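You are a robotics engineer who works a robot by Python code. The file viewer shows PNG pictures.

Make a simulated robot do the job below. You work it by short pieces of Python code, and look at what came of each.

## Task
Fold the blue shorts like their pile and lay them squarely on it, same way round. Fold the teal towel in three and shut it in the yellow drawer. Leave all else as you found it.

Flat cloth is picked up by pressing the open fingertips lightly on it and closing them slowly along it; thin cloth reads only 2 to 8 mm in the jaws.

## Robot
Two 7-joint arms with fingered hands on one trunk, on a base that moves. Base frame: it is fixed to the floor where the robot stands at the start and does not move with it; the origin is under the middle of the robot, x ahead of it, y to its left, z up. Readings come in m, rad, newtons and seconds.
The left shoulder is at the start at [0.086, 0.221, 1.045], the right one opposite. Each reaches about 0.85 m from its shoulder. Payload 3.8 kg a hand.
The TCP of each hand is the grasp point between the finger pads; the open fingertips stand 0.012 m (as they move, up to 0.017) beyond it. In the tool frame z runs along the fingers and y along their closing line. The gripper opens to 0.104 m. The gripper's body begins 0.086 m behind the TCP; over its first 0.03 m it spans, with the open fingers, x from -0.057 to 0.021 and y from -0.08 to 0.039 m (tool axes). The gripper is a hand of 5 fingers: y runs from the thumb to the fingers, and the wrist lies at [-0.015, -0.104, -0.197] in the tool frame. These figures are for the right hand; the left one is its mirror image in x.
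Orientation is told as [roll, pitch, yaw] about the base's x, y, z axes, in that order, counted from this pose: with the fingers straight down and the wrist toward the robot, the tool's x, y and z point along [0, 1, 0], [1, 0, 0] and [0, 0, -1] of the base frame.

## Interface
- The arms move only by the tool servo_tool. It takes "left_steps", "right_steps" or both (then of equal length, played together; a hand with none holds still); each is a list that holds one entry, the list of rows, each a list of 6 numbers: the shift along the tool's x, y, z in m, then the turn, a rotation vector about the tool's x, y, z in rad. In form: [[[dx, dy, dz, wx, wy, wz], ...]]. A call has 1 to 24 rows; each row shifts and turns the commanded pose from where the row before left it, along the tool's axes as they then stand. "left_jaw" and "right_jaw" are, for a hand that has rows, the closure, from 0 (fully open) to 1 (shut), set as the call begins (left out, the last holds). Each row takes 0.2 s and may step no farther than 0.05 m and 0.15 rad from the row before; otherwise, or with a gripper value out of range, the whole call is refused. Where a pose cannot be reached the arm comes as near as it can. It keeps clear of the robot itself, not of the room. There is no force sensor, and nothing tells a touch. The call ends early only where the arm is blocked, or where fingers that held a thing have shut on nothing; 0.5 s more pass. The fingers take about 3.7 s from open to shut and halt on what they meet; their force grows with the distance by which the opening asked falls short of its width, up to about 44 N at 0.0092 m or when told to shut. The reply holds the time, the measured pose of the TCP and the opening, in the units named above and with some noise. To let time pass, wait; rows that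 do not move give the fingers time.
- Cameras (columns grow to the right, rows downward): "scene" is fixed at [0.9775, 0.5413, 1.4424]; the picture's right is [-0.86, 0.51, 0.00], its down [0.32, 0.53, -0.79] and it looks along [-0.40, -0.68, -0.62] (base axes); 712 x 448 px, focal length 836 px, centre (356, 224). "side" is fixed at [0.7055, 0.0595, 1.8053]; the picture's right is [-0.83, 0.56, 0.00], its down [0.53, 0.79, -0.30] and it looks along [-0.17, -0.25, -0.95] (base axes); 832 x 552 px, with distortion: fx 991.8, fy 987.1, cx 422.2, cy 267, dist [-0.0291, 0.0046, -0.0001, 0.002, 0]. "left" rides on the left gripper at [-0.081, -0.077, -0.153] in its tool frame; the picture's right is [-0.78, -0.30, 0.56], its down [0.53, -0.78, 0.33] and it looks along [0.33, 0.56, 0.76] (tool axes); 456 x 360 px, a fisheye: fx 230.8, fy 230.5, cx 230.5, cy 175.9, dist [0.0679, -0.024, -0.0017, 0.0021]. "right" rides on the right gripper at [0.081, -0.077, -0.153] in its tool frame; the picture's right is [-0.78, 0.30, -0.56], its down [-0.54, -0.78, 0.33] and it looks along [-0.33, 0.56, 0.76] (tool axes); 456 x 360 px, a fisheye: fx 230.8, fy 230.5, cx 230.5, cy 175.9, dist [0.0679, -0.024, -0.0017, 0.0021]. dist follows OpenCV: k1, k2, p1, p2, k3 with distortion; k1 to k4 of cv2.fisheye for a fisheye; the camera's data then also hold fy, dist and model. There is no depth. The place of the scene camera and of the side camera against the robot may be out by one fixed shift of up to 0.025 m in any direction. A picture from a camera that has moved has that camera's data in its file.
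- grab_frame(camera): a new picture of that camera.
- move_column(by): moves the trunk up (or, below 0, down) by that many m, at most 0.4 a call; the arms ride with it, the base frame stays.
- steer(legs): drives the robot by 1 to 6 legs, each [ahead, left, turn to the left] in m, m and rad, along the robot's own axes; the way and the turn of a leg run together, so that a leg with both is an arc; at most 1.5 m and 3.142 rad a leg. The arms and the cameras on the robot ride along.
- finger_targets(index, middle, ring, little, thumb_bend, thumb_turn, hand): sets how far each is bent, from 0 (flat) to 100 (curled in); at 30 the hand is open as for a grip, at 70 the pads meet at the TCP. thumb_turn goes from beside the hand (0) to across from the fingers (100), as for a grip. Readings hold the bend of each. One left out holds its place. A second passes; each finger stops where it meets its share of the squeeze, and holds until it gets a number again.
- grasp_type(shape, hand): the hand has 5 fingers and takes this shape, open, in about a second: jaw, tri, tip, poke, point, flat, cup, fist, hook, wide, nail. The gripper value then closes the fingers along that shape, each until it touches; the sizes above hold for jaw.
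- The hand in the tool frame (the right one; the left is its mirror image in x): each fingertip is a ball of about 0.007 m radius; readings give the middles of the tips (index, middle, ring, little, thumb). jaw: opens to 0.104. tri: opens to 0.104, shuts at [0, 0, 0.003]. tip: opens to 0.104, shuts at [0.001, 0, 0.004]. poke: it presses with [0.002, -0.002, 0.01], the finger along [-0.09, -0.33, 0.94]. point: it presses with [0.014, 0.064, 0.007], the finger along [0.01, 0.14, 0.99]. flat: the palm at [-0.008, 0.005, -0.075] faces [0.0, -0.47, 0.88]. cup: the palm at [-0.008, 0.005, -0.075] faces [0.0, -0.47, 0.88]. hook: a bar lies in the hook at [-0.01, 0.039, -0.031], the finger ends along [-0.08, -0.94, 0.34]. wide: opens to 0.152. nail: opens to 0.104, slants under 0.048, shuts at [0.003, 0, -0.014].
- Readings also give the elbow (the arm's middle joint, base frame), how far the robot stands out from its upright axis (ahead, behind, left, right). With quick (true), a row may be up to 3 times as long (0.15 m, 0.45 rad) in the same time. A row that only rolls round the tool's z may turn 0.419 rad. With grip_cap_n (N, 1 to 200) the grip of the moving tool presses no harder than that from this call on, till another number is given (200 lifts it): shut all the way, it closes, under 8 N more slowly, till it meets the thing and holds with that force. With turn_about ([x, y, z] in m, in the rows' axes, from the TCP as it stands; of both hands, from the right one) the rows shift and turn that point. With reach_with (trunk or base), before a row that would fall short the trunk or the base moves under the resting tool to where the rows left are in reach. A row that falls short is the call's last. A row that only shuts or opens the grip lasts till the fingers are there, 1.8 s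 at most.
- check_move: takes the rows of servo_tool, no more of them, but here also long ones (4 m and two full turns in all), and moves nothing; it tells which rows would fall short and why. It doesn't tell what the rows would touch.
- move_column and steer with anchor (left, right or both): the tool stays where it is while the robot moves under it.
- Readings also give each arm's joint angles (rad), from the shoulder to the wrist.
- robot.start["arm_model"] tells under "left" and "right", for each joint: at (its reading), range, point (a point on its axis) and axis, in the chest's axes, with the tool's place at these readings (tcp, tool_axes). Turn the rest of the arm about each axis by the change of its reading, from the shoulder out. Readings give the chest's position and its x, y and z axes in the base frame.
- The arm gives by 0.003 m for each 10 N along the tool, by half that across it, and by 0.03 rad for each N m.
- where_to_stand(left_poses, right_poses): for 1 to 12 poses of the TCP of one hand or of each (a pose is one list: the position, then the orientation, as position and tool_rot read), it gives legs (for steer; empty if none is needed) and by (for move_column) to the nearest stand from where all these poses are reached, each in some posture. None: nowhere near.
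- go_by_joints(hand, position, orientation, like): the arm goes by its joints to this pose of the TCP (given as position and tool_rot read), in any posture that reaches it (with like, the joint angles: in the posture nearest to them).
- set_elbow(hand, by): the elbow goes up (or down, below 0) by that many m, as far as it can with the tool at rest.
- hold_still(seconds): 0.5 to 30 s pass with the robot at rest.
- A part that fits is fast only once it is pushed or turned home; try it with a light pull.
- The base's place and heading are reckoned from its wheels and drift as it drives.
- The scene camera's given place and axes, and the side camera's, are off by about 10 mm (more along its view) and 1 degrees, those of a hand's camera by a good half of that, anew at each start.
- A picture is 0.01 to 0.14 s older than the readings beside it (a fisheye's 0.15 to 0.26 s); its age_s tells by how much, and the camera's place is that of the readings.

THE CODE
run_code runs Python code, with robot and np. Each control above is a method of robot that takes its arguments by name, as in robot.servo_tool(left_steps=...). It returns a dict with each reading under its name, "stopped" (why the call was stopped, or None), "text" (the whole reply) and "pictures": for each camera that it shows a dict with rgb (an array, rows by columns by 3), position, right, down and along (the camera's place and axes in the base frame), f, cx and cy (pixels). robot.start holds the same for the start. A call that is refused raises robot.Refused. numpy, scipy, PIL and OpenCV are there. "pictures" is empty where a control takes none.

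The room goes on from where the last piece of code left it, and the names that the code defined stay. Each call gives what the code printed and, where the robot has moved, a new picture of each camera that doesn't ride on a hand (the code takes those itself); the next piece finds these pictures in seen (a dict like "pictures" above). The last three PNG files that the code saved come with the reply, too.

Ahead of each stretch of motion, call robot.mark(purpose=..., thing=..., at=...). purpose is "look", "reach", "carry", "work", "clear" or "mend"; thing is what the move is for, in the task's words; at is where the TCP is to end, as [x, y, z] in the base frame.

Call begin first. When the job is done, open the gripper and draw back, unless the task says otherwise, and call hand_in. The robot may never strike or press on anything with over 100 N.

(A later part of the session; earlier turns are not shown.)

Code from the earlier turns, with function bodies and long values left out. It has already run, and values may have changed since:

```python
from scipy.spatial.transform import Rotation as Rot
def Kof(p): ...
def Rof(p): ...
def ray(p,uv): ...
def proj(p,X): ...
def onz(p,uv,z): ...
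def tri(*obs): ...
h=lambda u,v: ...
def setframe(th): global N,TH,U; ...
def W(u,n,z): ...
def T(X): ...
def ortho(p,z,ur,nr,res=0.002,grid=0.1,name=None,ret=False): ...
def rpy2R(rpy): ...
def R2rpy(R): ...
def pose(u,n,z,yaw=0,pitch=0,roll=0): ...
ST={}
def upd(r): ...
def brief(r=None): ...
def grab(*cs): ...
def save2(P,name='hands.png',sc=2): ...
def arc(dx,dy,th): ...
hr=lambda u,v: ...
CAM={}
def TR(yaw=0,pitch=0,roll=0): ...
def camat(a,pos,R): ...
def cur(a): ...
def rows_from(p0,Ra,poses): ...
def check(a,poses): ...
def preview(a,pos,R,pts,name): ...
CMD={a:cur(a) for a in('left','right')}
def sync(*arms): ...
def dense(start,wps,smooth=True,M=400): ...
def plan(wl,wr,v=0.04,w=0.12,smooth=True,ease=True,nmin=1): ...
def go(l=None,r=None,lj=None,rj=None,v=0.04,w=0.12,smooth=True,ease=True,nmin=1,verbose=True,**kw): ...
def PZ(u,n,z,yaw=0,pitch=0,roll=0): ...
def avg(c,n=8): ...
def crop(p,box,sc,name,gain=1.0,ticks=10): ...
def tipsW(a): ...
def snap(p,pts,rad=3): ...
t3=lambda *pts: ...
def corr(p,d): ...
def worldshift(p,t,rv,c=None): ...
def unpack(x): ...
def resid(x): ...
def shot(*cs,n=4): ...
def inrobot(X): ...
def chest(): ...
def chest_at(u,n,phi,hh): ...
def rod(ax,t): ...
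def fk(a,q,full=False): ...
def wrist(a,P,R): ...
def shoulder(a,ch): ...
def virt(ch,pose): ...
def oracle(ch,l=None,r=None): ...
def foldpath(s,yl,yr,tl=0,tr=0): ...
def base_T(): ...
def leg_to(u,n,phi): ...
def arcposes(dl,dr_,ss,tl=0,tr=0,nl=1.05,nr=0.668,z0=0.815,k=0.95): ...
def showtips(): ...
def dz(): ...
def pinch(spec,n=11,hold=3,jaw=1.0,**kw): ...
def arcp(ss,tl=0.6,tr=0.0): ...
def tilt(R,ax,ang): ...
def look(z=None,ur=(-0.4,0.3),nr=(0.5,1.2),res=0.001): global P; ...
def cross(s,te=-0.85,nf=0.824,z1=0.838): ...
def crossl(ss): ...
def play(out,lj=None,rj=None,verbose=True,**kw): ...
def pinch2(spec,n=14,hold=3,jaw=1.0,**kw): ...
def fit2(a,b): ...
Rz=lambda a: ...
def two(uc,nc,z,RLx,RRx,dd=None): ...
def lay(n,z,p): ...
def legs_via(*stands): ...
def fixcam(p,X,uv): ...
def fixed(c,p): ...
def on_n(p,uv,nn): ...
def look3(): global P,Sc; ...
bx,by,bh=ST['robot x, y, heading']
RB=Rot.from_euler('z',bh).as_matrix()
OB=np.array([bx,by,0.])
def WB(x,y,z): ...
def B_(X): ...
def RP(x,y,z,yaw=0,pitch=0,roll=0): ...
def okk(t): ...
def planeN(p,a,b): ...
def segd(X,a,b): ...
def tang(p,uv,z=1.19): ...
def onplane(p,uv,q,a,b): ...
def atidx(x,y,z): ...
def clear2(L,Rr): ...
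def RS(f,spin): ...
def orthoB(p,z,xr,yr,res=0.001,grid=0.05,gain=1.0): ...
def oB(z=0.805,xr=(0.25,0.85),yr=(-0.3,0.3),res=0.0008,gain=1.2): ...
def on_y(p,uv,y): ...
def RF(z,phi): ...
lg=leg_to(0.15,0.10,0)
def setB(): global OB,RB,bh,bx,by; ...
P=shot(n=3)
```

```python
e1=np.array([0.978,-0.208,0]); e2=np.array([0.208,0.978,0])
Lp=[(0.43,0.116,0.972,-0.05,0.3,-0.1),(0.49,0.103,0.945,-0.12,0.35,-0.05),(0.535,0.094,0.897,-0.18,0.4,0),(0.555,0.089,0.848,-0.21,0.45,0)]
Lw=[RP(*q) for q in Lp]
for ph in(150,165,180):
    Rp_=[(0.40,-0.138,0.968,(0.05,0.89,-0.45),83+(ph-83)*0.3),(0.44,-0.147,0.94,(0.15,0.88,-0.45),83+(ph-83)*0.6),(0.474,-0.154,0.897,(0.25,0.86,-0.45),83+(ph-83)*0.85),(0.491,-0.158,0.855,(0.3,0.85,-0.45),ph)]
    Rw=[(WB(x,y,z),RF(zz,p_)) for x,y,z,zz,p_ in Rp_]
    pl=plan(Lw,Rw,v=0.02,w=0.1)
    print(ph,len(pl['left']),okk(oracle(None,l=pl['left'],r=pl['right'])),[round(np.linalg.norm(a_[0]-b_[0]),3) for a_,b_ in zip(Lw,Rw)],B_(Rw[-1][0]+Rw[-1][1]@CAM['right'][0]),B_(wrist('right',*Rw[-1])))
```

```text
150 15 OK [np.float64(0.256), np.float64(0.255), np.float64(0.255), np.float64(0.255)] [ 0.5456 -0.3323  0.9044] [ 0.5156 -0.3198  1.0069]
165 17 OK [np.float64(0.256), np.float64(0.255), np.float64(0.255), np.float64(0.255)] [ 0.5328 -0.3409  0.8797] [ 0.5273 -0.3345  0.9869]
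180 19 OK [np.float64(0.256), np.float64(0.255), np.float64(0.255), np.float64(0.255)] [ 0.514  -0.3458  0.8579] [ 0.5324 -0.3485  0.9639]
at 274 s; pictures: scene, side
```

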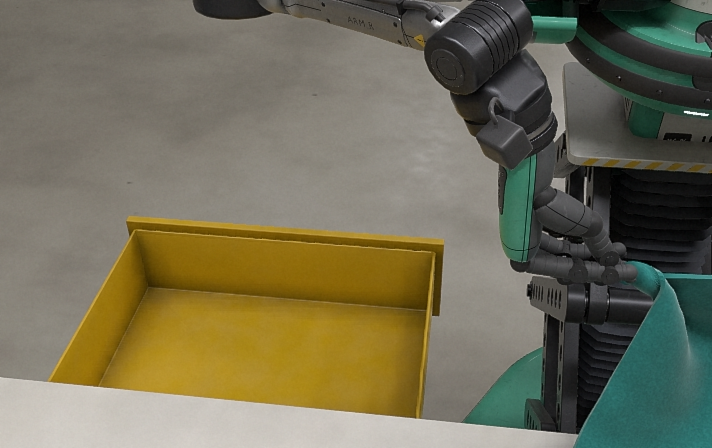

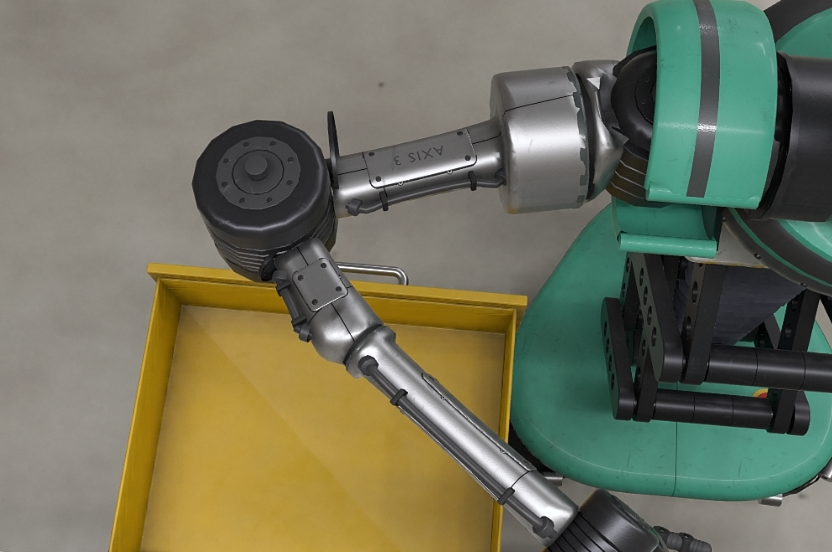

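```python
for ph,zf in[(195,(0.3,0.76,-0.58)),(210,(0.3,0.7,-0.65)),(225,(0.3,0.62,-0.72)),(240,(0.3,0.55,-0.78))]:
    z0=np.array((-0.02,0.89,-0.46)); zf=np.array(zf)
    Rp_=[(0.40,-0.138,0.968,0.3),(0.44,-0.147,0.94,0.6),(0.474,-0.154,0.897,0.85),(0.491,-0.158,0.855,1)]
    Rw=[(WB(x,y,z),RF(z0*(1-k)+zf*k,83+(ph-83)*k)) for x,y,z,k in Rp_]
    pl=plan(Lw,Rw,v=0.02,w=0.135)
    print(ph,len(pl['left']),okk(oracle(None,l=pl['left'],r=pl['right'])),B_(Rw[-1][0]+Rw[-1][1]@CAM['right'][0]),B_(wrist('right',*Rw[-1])))
print(ST["right joints allow a turn about the tool's z of"])
```

```text
195 17 right hand would fall short: row 14, 15, 16, 17 (row 14: joint 5, 7 at its end (1 is at the shoulder); short by 0.012 m and 0.122 rad; another posture of the arm reaches the last pose; with reach_with [ 0.4877 -0.3466  0.8703] [ 0.5298 -0.3459  0.9693]
210 19 right hand would fall short: row 13, 14, 15, 16, 17, 18, 19 (row 13: joint 5, 7 at its end (1 is at the shoulder); short by 0.003 m and 0.035 rad; another posture of the arm reaches the last pose; wit [ 0.4592 -0.3433  0.8763] [ 0.5199 -0.3503  0.9647]
225 21 right hand would fall short: row 13, 14, 15, 16, 17, 18, 19, 20, 21 (row 13: joint 5, 7 at its end (1 is at the shoulder); short by 0.007 m and 0.105 rad; another posture of the arm reaches the last p [ 0.429  -0.3334  0.8897] [ 0.5027 -0.3514  0.966 ]
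240 23 right hand would fall short: row 13, 14, 15, 16, 17, 18, 19, 20, 21, 22, 23 (row 13: joint 3, 5, 7 at its end (1 is at the shoulder); short by 0.008 m and 0.14 rad; another posture of the arm reaches  [ 0.4008 -0.3168  0.9044] [ 0.4807 -0.3502  0.9682]
[1.396, -0.873]
at 274 s; pictures: scene, side
```

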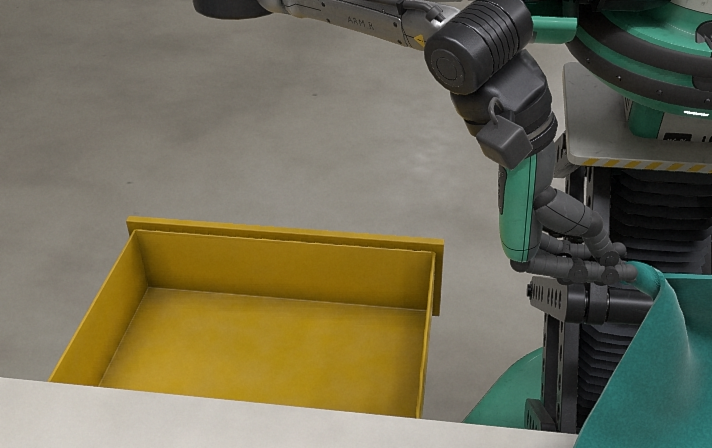

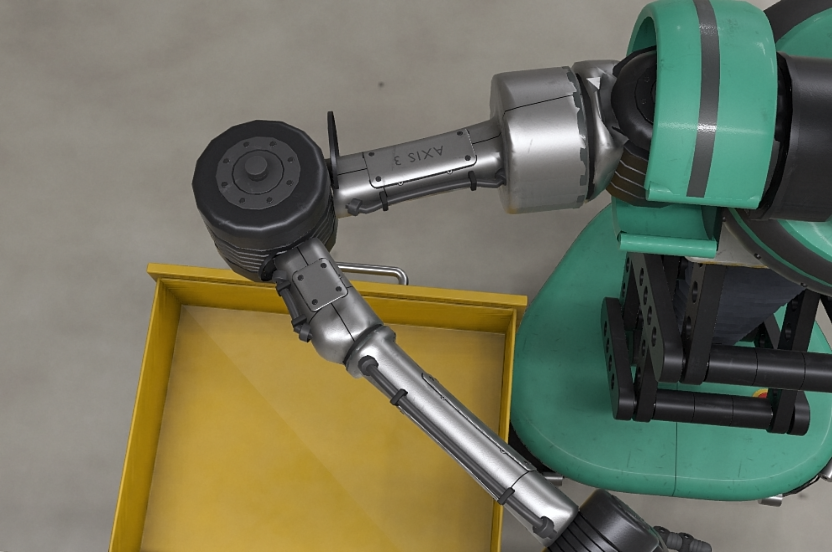

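```python
z0=np.array((-0.02,0.89,-0.46)); zf=np.array((0.3,0.83,-0.47)); ph=175
Rp_=[(0.40,-0.138,0.968,0.45),(0.44,-0.147,0.94,0.75),(0.474,-0.154,0.897,0.92),(0.491,-0.158,0.858,1)]
Rw=[(WB(x,y,z),RF(z0*(1-k)+zf*k,83+(ph-83)*k)) for x,y,z,k in Rp_]
pl=plan(Lw,Rw,v=0.02,w=0.125)
t=okk(oracle(None,l=pl['left'],r=pl['right'])); print(len(pl['left']),t)
if t=='OK':
    robot.mark(purpose='work',thing='teal towel, fold the first third over',at=[float(v) for v in Rw[-1][0]])
    play(pl)
    P=shot(n=3); save2(P); oB(z=0.815,xr=(0.3,0.8),yr=(-0.3,0.25))
```

```text
18 OK
t 277.7 stopped None base [0.1784, -0.0166, 0.877] baseT [0.1483 0.1006] chest [0.1498 0.1157 1.1377]
  left [0.0619 0.6556 0.8483] rpy [-0.003   0.443  -0.2148] w 0.0 elbow [-0.18    0.4117  1.0349] q [1.319, 0.478, -1.154, 1.415, 1.059, -1.552, 0.618]
  right [0.3076 0.5899 0.8585] rpy [-1.072   0.159  -3.4078] w 0.0 elbow [0.5945 0.3431 1.107 ] q [1.649, 0.951, -1.899, 1.398, 2.723, -1.34, 2.993]
  err left [ 0.0001 -0.0004  0.0003] [ 0.0022 -0.0072  0.0013]
  err right [-0.0009 -0.0008  0.0005] [ 0.0004 -0.0058  0.0022]
at 278 s; pictures: scene, side, hands.png, o.png
```

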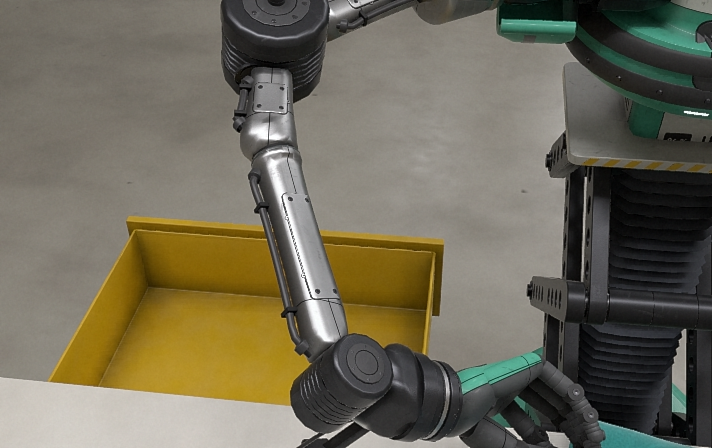

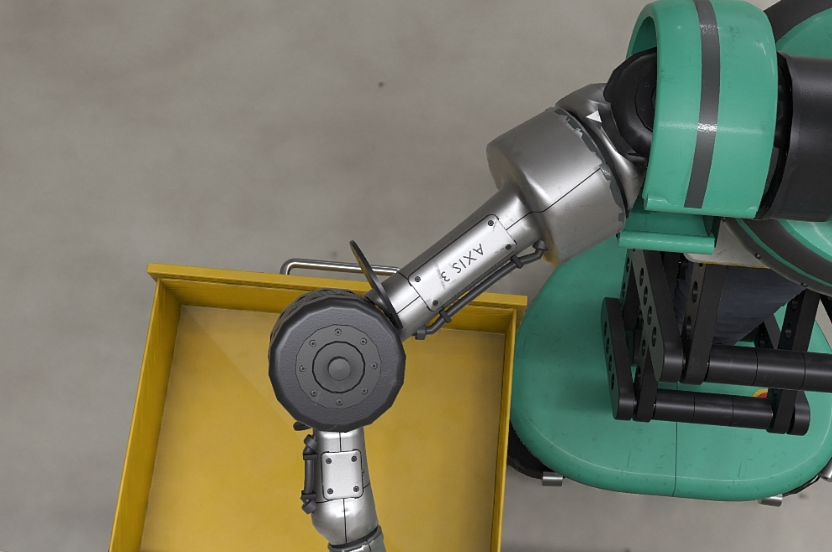

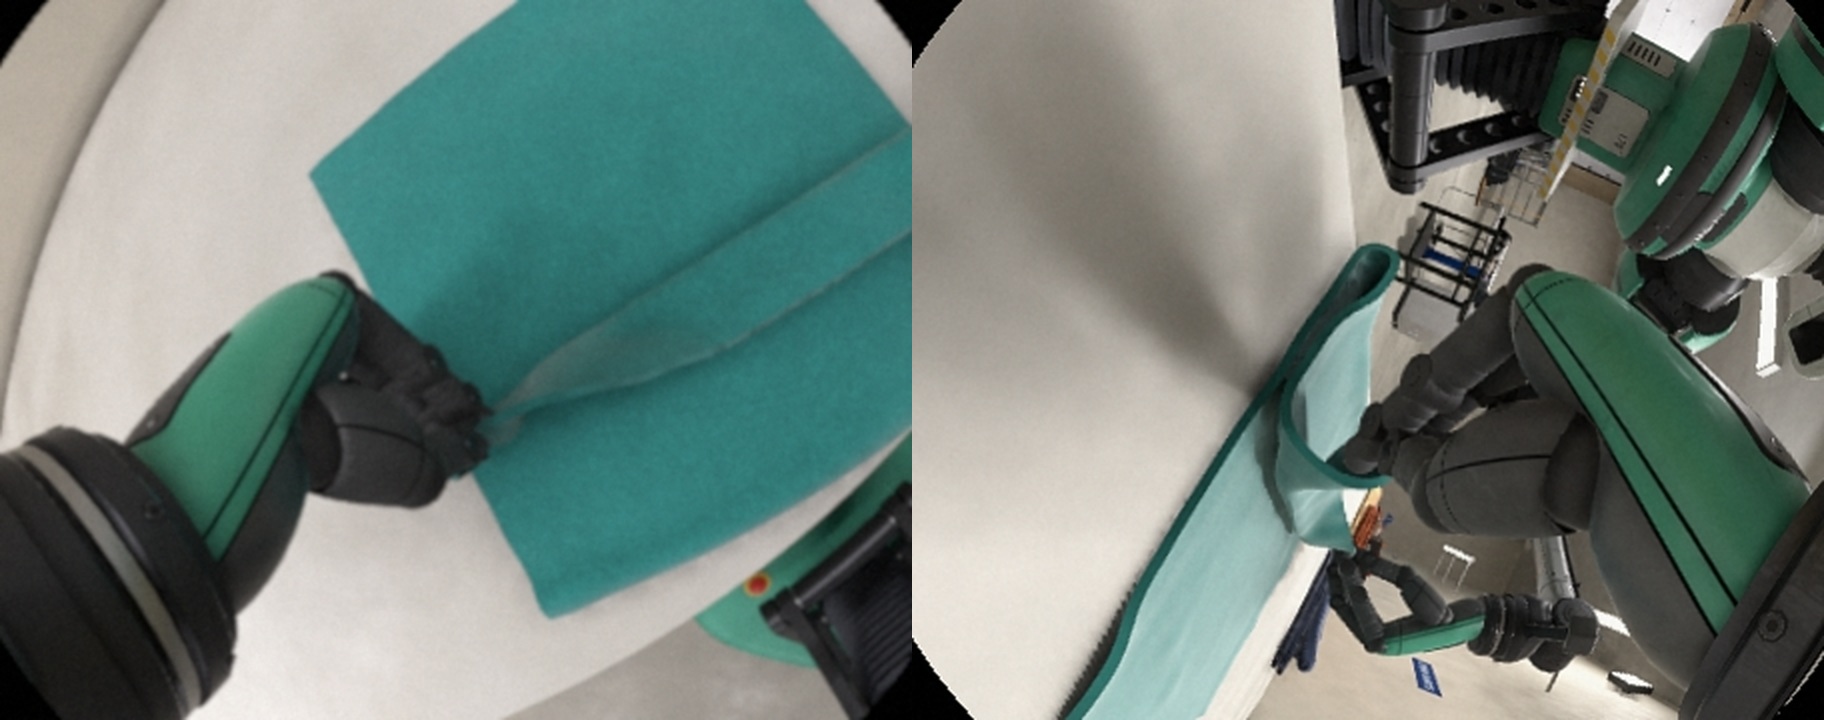

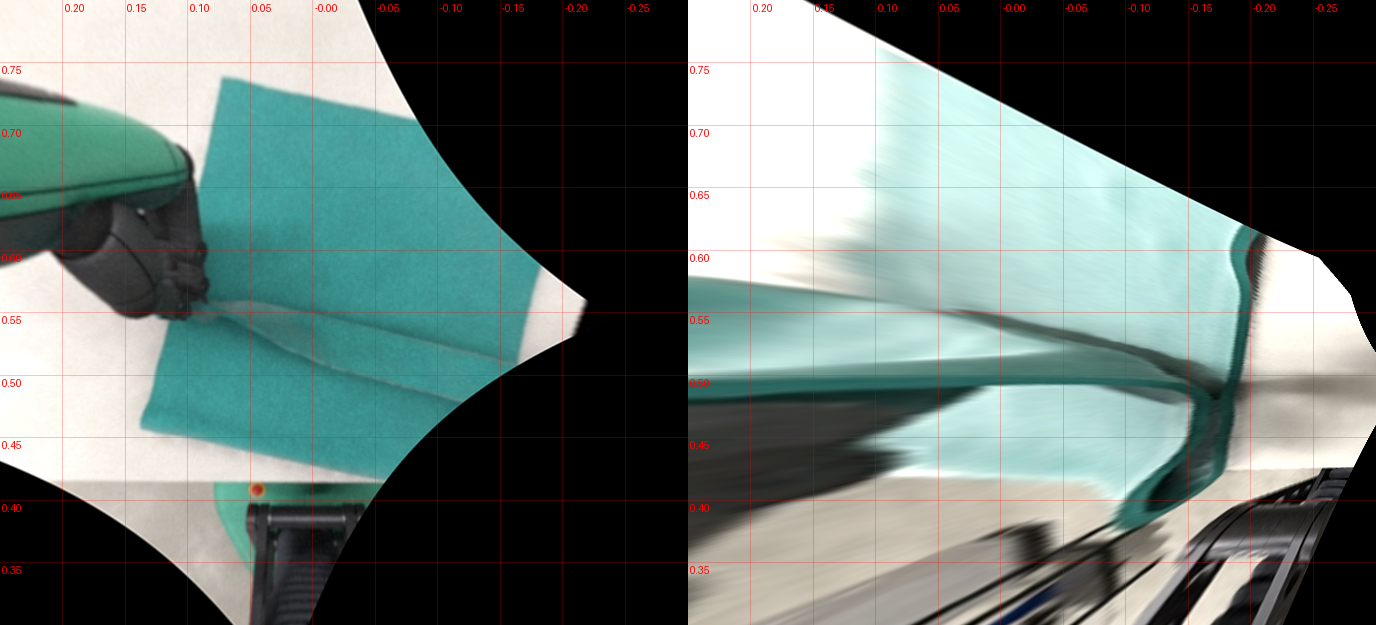

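```python
Dp=np.array([0.678,-0.2055,0]); Cp=np.array([0.742,0.075,0])
def on_e2(p,uv,c):
    d=ray(p,uv)[0]@RB; o=B_(p['position']); X=o+d*((c-o@e2)/(d@e2)); return np.array([X@e1,X[2]])
print('far edge s',Dp@e1,Cp@e1,'lat',Dp@e2,Cp@e2,'TCP',B_(cur('right')[0])@e1,B_(cur('right')[0])@e2,B_(cur('left')[0])@e1,B_(cur('left')[0])@e2)
pts=[(1133,600),(1200,480),(1270,385),(1330,300),(1362,252),(1383,247),(1394,265),(1380,290),(1330,325),(1297,372),(1286,405),(1300,440),(1335,470),(1380,482)]
for c in(-0.062,-0.066):
    Q=np.array([on_e2(P['right'],hr(*uv),c) for uv in pts]); print(Q.round(3).tolist(),np.linalg.norm(np.diff(Q,axis=0),axis=1).sum()+Dp@e1-Q[0,0])
for nm,uv,z in[('C',(310,177),0.805),('loopL',(550,618),0.812),('loopM',(905,432),0.812),('curl',(780,205),0.83),('edge',(760,330),0.85)]:
    X=B_(onz(P['left'],h(*uv),z)[0]); print(nm,X,round(X@e1,4),round(X@e2,4))
crop(P['right'],(150,100,290,290),6,'c1.png',gain=1.2)
```

```text
far edge s 0.705828 0.710076 lat -0.059954999999999974 0.227686 TCP 0.5120924 -0.05168219999999999 0.5240054 0.2023218
[[0.599, 0.81], [0.552, 0.807], [0.508, 0.809], [0.462, 0.81], [0.431, 0.809], [0.423, 0.816], [0.43, 0.825], [0.447, 0.826], [0.473, 0.816], [0.499, 0.815], [0.512, 0.819], [0.522, 0.83], [0.525, 0.847], [0.522, 0.862]] 0.42934346213048113
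[[0.599, 0.812], [0.552, 0.809], [0.51, 0.811], [0.465, 0.811], [0.434, 0.81], [0.427, 0.817], [0.434, 0.826], [0.45, 0.827], [0.476, 0.817], [0.5, 0.817], [0.514, 0.82], [0.523, 0.831], [0.526, 0.847], [0.523, 0.862]] 0.4219747068922728
C [0.7451 0.076  0.805 ] 0.7129 0.2293
loopL [0.4568 0.1391 0.812 ] 0.4178 0.2311
loopM [ 0.4142 -0.0547  0.812 ] 0.4165 0.0327
curl [ 0.5323 -0.0719  0.83  ] 0.5355 0.0404
edge [ 0.5068 -0.0242  0.85  ] 0.5007 0.0817
at 278 s; pictures: c1.png
```

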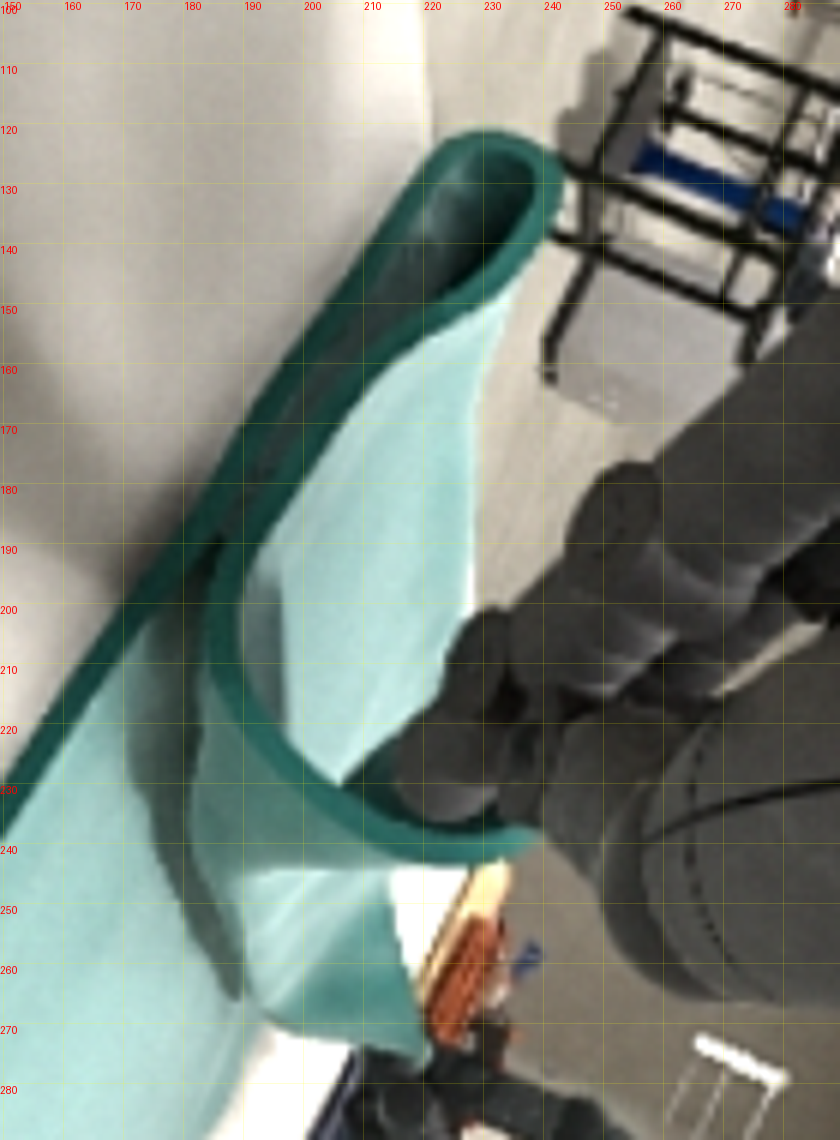

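```python
def SL(s,lat,z): X=e1*s+e2*lat; return WB(X[0],X[1],z)
sz=[(0.47,0.915),(0.41,0.955),(0.382,0.945),(0.44,0.913),(0.485,0.871),(0.527,0.834)]
lp=[0.35,0.3,0.3,0.42,0.55,0.65]
Lw=[(SL(s,0.2023,z),rpy2R([0,q,bh-0.21])) for (s,z),q in zip(sz,lp)]
for ph,zf in[(168,(0.3,0.76,-0.58)),(160,(0.3,0.78,-0.55))]:
    ro=[(160,(0.25,0.84,-0.48)),(148,(0.2,0.85,-0.48)),(145,(0.2,0.85,-0.48)),(152,(0.25,0.82,-0.52)),(ph-5,zf),(ph,zf)]
    Rw=[(SL(s-0.004,-0.0535,z+0.002),RF(zz,p_)) for (s,z),(p_,zz) in zip(sz,ro)]
    pl=plan(Lw,Rw,v=0.022,w=0.1)
    t=okk(oracle(None,l=pl['left'],r=pl['right']))
    print(ph,len(pl['left']),t,B_(Rw[-1][0]+Rw[-1][1]@CAM['right'][0]),B_(Lw[-1][0]+Lw[-1][1]@CAM['left'][0]))
    if t=='OK': break
if t=='OK':
    robot.mark(purpose='mend',thing='teal towel, set the first crease at a third',at=[float(v) for v in Rw[-1][0]])
    play(pl)
    P=shot(n=3); save2(P); oB(z=0.815,xr=(0.3,0.8),yr=(-0.3,0.25))
```

```text
168 18 OK [ 0.5367 -0.3405  0.8838] [0.5705 0.002  1.002 ]
t 281.9 stopped None base [0.1784, -0.0166, 0.877] baseT [0.1483 0.1006] chest [0.1496 0.1158 1.137 ]
  left [0.0635 0.6587 0.8346] rpy [-0.002   0.651  -0.2148] w 0.0 elbow [-0.1345  0.4294  1.0429] q [1.379, 0.319, -1.187, 1.094, 1.155, -1.649, 0.487]
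  right [0.311  0.5988 0.8367] rpy [-0.93    0.27   -3.3218] w 0.0 elbow [0.5804 0.36   1.131 ] q [1.801, 0.874, -2.098, 1.401, 2.672, -1.26, 2.967]
  err left [0.0009 0.0003 0.0006] [-0.0019 -0.0002  0.0012]
  err right [-0.0007 -0.0013  0.0007] [0.0036 0.0003 0.0053]
at 282 s; pictures: scene, side, hands.png, o.png
```

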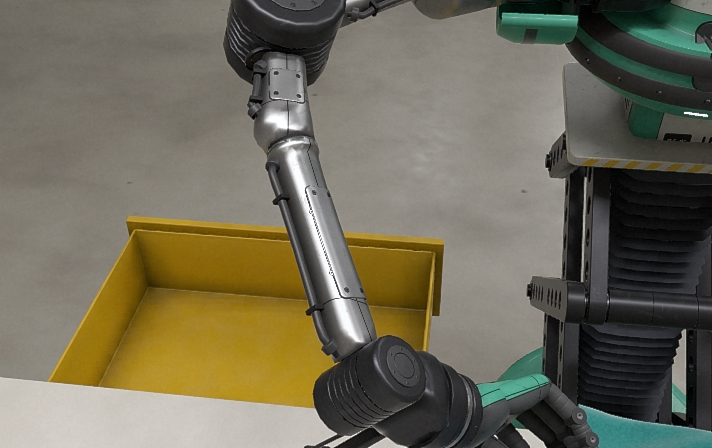

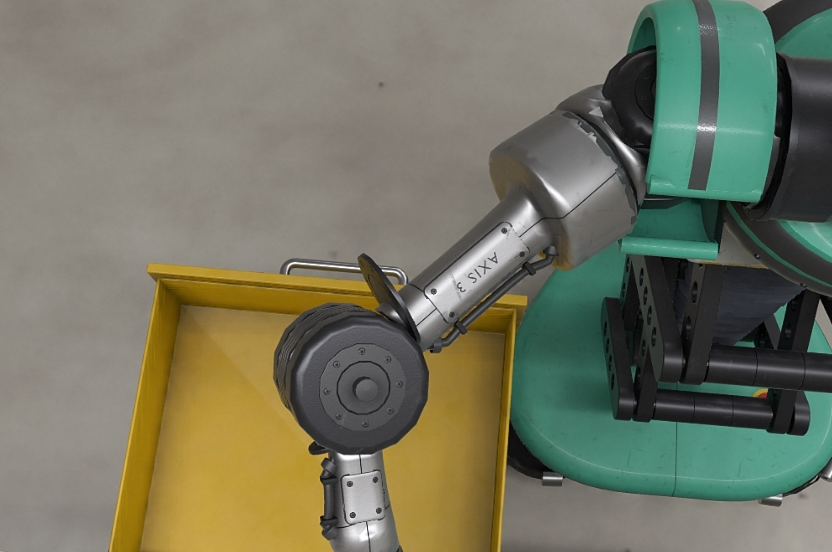

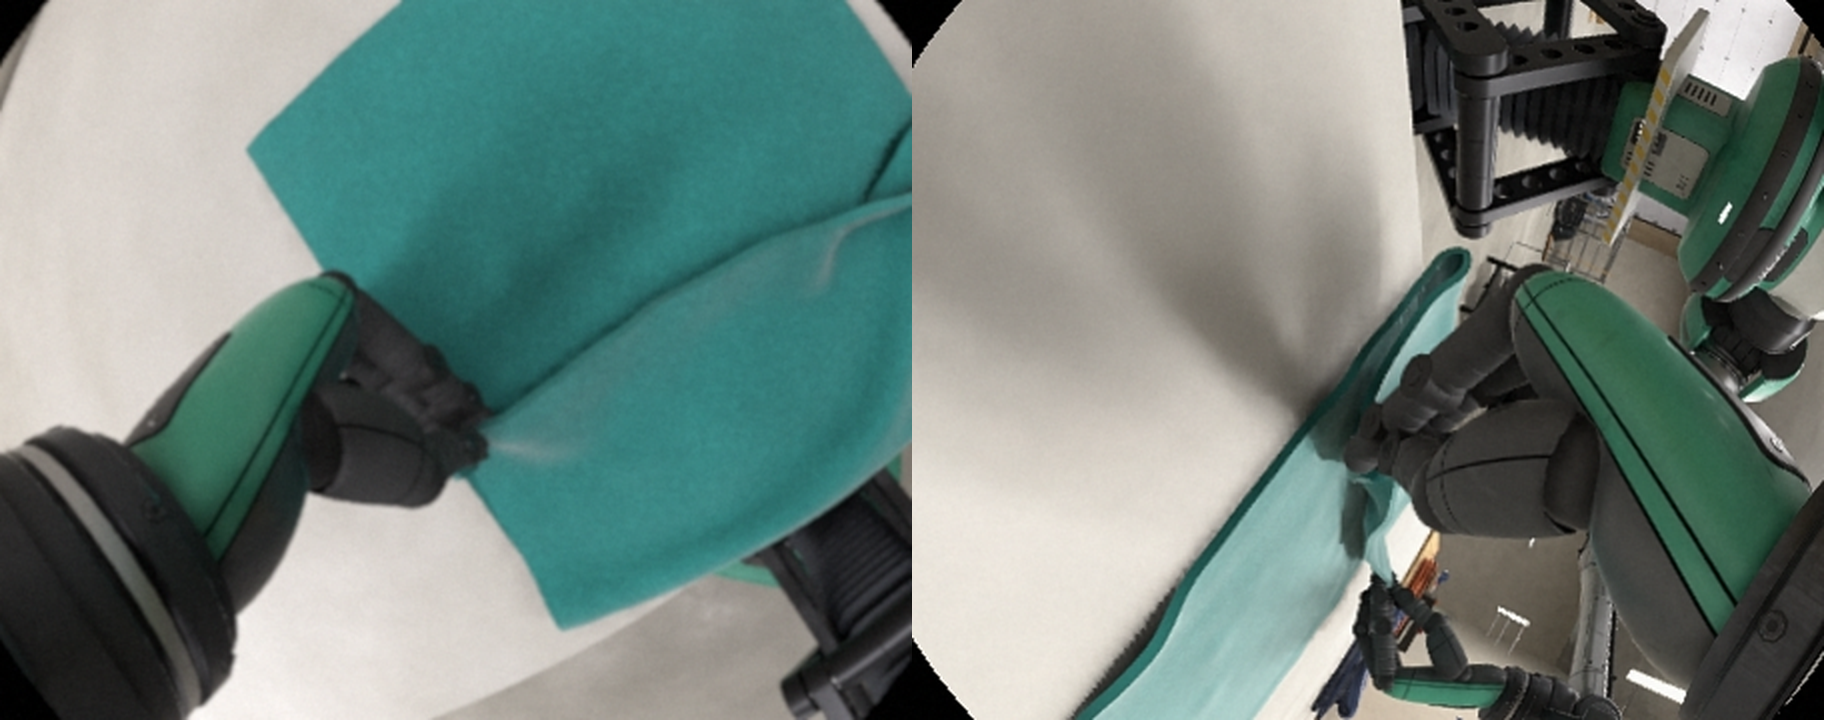

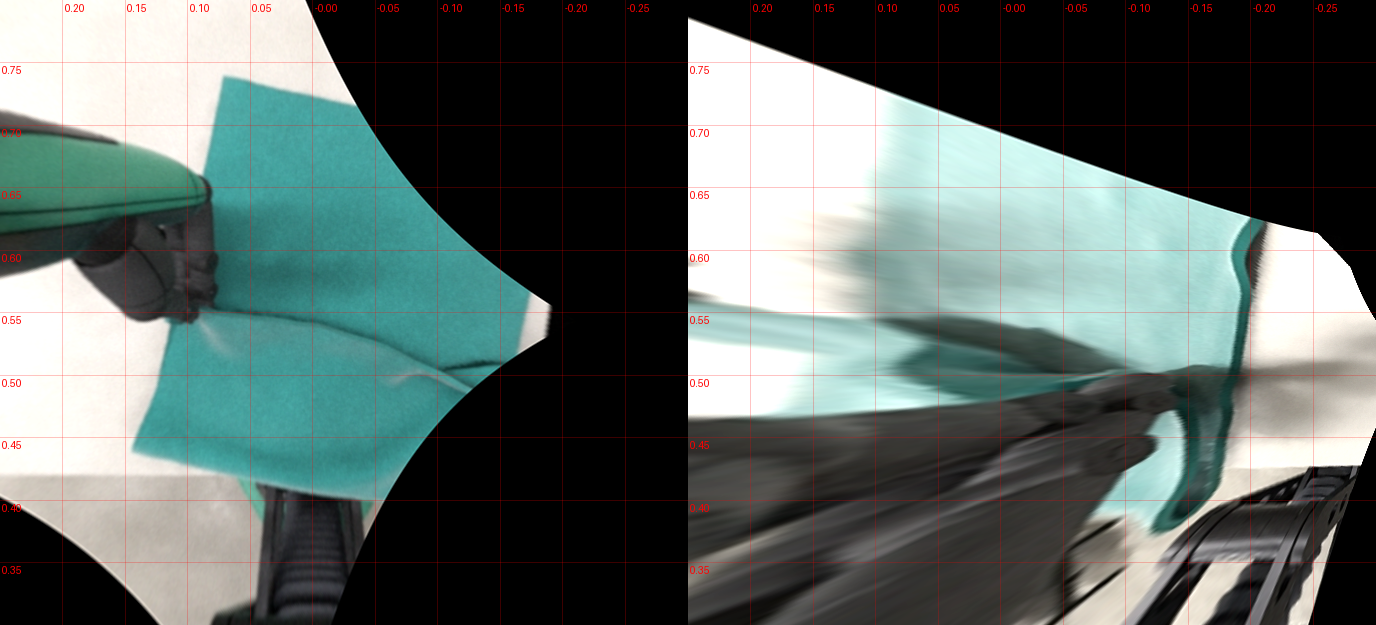

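```python
E1=RB@e1; E2=RB@e2; UP=np.array([0,0,1.])
pL,RLq=CMD['left']; pR,RRq=CMD['right']
robot.mark(purpose='clear',thing='teal towel',at=[float(v) for v in pR-0.06*E2+0.07*UP])
outL=[(pL+(0.008*E1+0.006*UP)*i/7,RLq) for i in range(1,8)]
outR=[(pR+(0.006*E1+0.003*UP-0.006*E2)*i/7,RRq) for i in range(1,8)]
CL,CR=CMD['left'],CMD['right']
CMD['left'],CMD['right']=outL[-1],outR[-1]
pl=plan([(pL+0.03*E1+0.03*UP+0.005*E2,RLq),(pL+0.06*E1+0.10*UP+0.01*E2,rpy2R([0,0.35,bh-0.21]))],[(pR+0.015*E1+0.025*UP-0.03*E2,RRq),(pR+0.03*E1+0.10*UP-0.05*E2,RF((0.3,0.7,-0.65),140))],v=0.025,w=0.1)
CMD['left'],CMD['right']=CL,CR
pl={'left':outL+pl['left'],'right':outR+pl['right']}
t=okk(oracle(None,l=pl['left'],r=pl['right'])); print(len(pl['left']),t)
if t=='OK':
    play(pl,lj=0.6,rj=0.6)
    P=shot(n=3); save2(P); oB(z=0.812,xr=(0.3,0.8),yr=(-0.3,0.25))
```

```text
15 OK
t 285.6 stopped None base [0.1784, -0.0166, 0.877] baseT [0.1483 0.1006] chest [0.1501 0.1158 1.1377]
  left [0.066  0.7188 0.9345] rpy [ 0.      0.349  -0.2168] w 0.0431 elbow [-0.1499  0.4351  1.0849] q [1.52, 0.368, -1.138, 1.182, 1.101, -1.557, 0.503]
  right [0.3669 0.618  0.9362] rpy [-0.658   0.605  -2.9118] w 0.042 elbow [0.5963 0.3331 1.1871] q [2.103, 0.958, -2.087, 1.515, 2.335, -1.421, 2.897]
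  err left [ 0.0003 -0.0004  0.0005] [ 0.0006 -0.0008 -0.002 ]
  err right [-0.     -0.0008  0.0002] [-0.0027  0.0007  0.0034]
at 287 s; pictures: scene, side, hands.png, o.png
```

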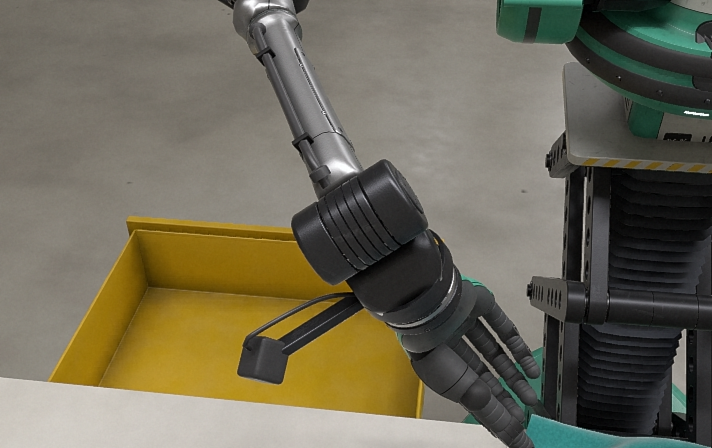

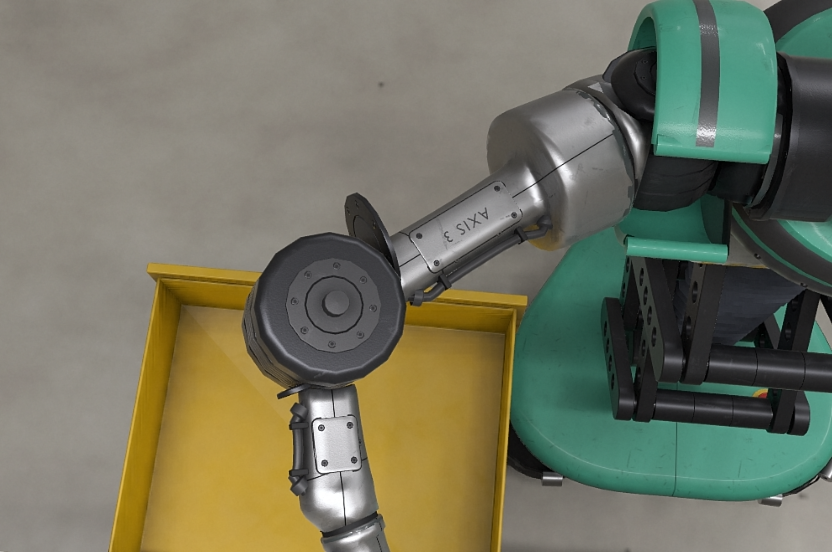

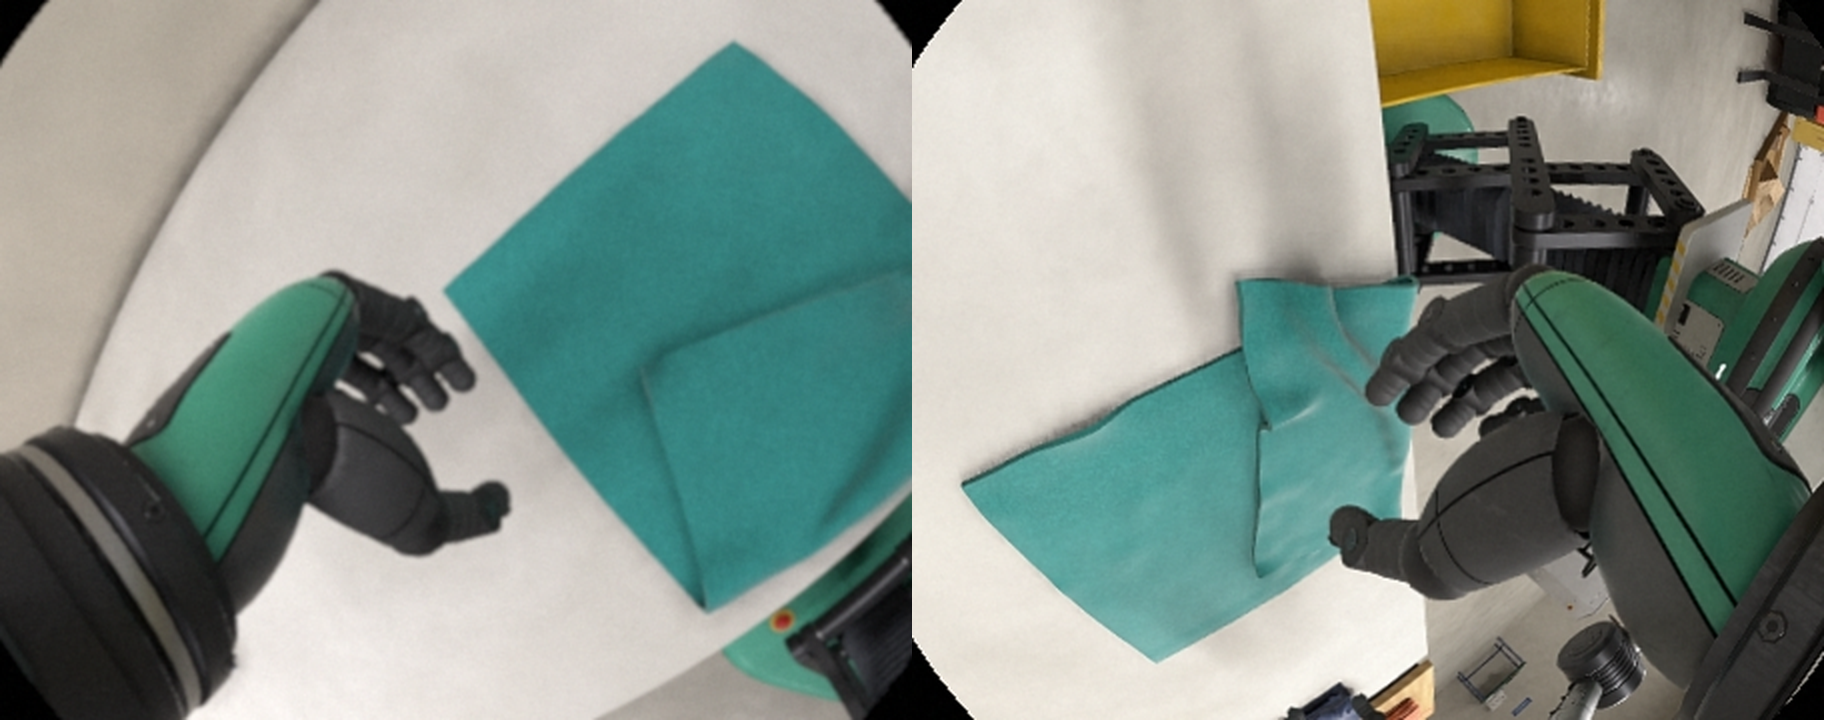

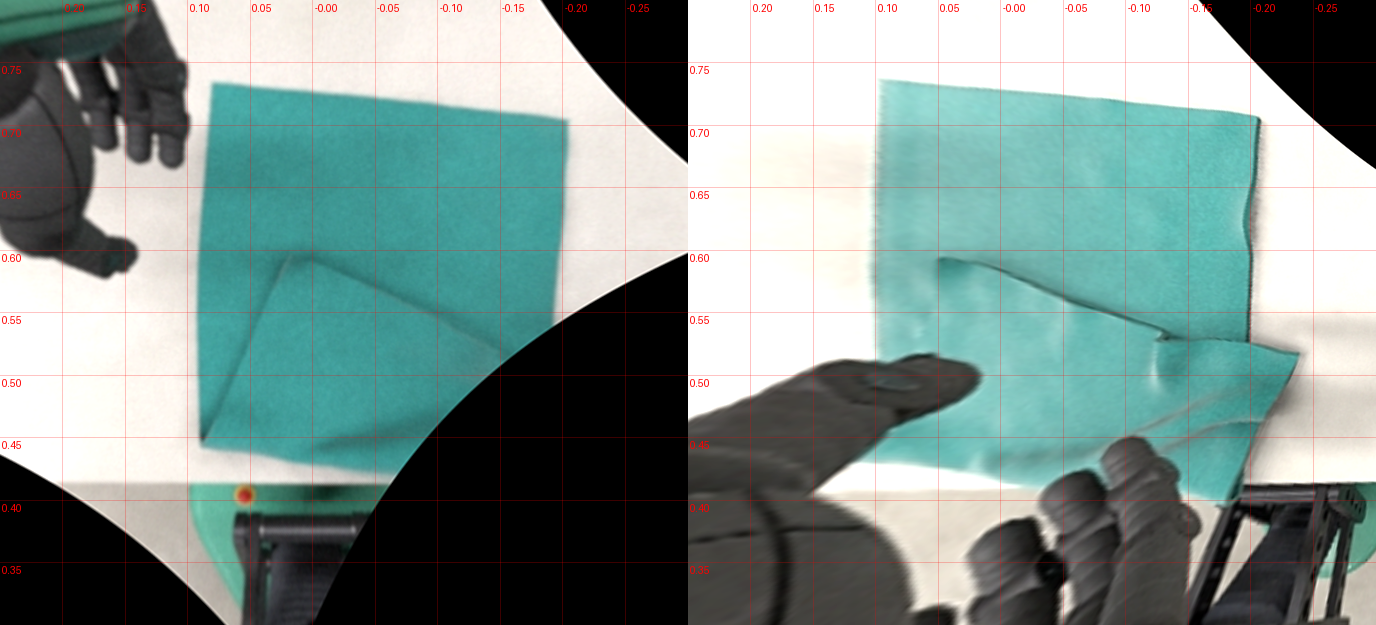

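```python
Bq=np.array([0.597,0.027]); a0=np.radians(-22)
def rot2(a): return np.array([[np.cos(a),-np.sin(a)],[np.sin(a),np.cos(a)]])
c0=Bq+rot2(a0)@np.array([-0.0625,-0.045]); print(c0)
Lw=[RP(0.60,0.07,0.93,-0.25,0.25,0),RP(0.565,0.045,0.915,-0.3,0.15,0),RP(0.535,0.02,0.895,-0.36,0.05,0),RP(c0[0],c0[1],0.865,a0,0,0)]
Rw=[(WB(0.55,-0.225,0.965),RF((0.3,0.6,-0.75),90)),(WB(0.60,-0.22,0.965),RF((0.2,0.4,-0.9),45)),(WB(0.65,-0.20,0.94),RF((0.05,0.18,-0.98),15)),RP(0.685,-0.18,0.90,-0.09,0.1,0)]
pl=plan(Lw,Rw,v=0.035,w=0.135); print(len(pl['left']))
t=okk(oracle(None,l=pl['left'][-24:],r=pl['right'][-24:])); print(t,np.min([clear2(a_,b_) for a_,b_ in zip(pl['left'],pl['right'])],0))
if t=='OK':
    robot.mark(purpose='mend',thing='teal towel, square the first flap',at=[float(v) for v in Lw[-1][0]])
    play(pl,lj=0.42,rj=0.42)
    P=shot(n=3); save2(P); oB(z=0.812,xr=(0.3,0.8),yr=(-0.3,0.25))
```

```text
[0.5222 0.0087]
22
OK [0.187 0.21  0.222 0.299 0.251]
t 291.5 stopped None base [0.1784, -0.0166, 0.877] baseT [0.1483 0.1006] chest [0.15   0.1155 1.1381]
  left [0.1425 0.6217 0.8655] rpy [ 0.     -0.004  -0.3898] w 0.0582 elbow [-0.2071  0.3914  1.0209] q [1.248, 0.583, -1.244, 1.888, 0.724, -1.292, 0.857]
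  right [0.3303 0.7834 0.9   ] rpy [ 0.      0.103  -0.0968] w 0.0596 elbow [0.4893 0.4173 1.185 ] q [1.981, 0.496, -2.087, 1.192, 1.51, -0.906, 0.876]
  err left [ 0.0005 -0.001   0.0005] [ 0.0019 -0.0035 -0.001 ]
  err right [-0.0012 -0.0013  0.    ] [-0.0021  0.0021 -0.002 ]
at 292 s; pictures: scene, side, hands.png, o.png
```

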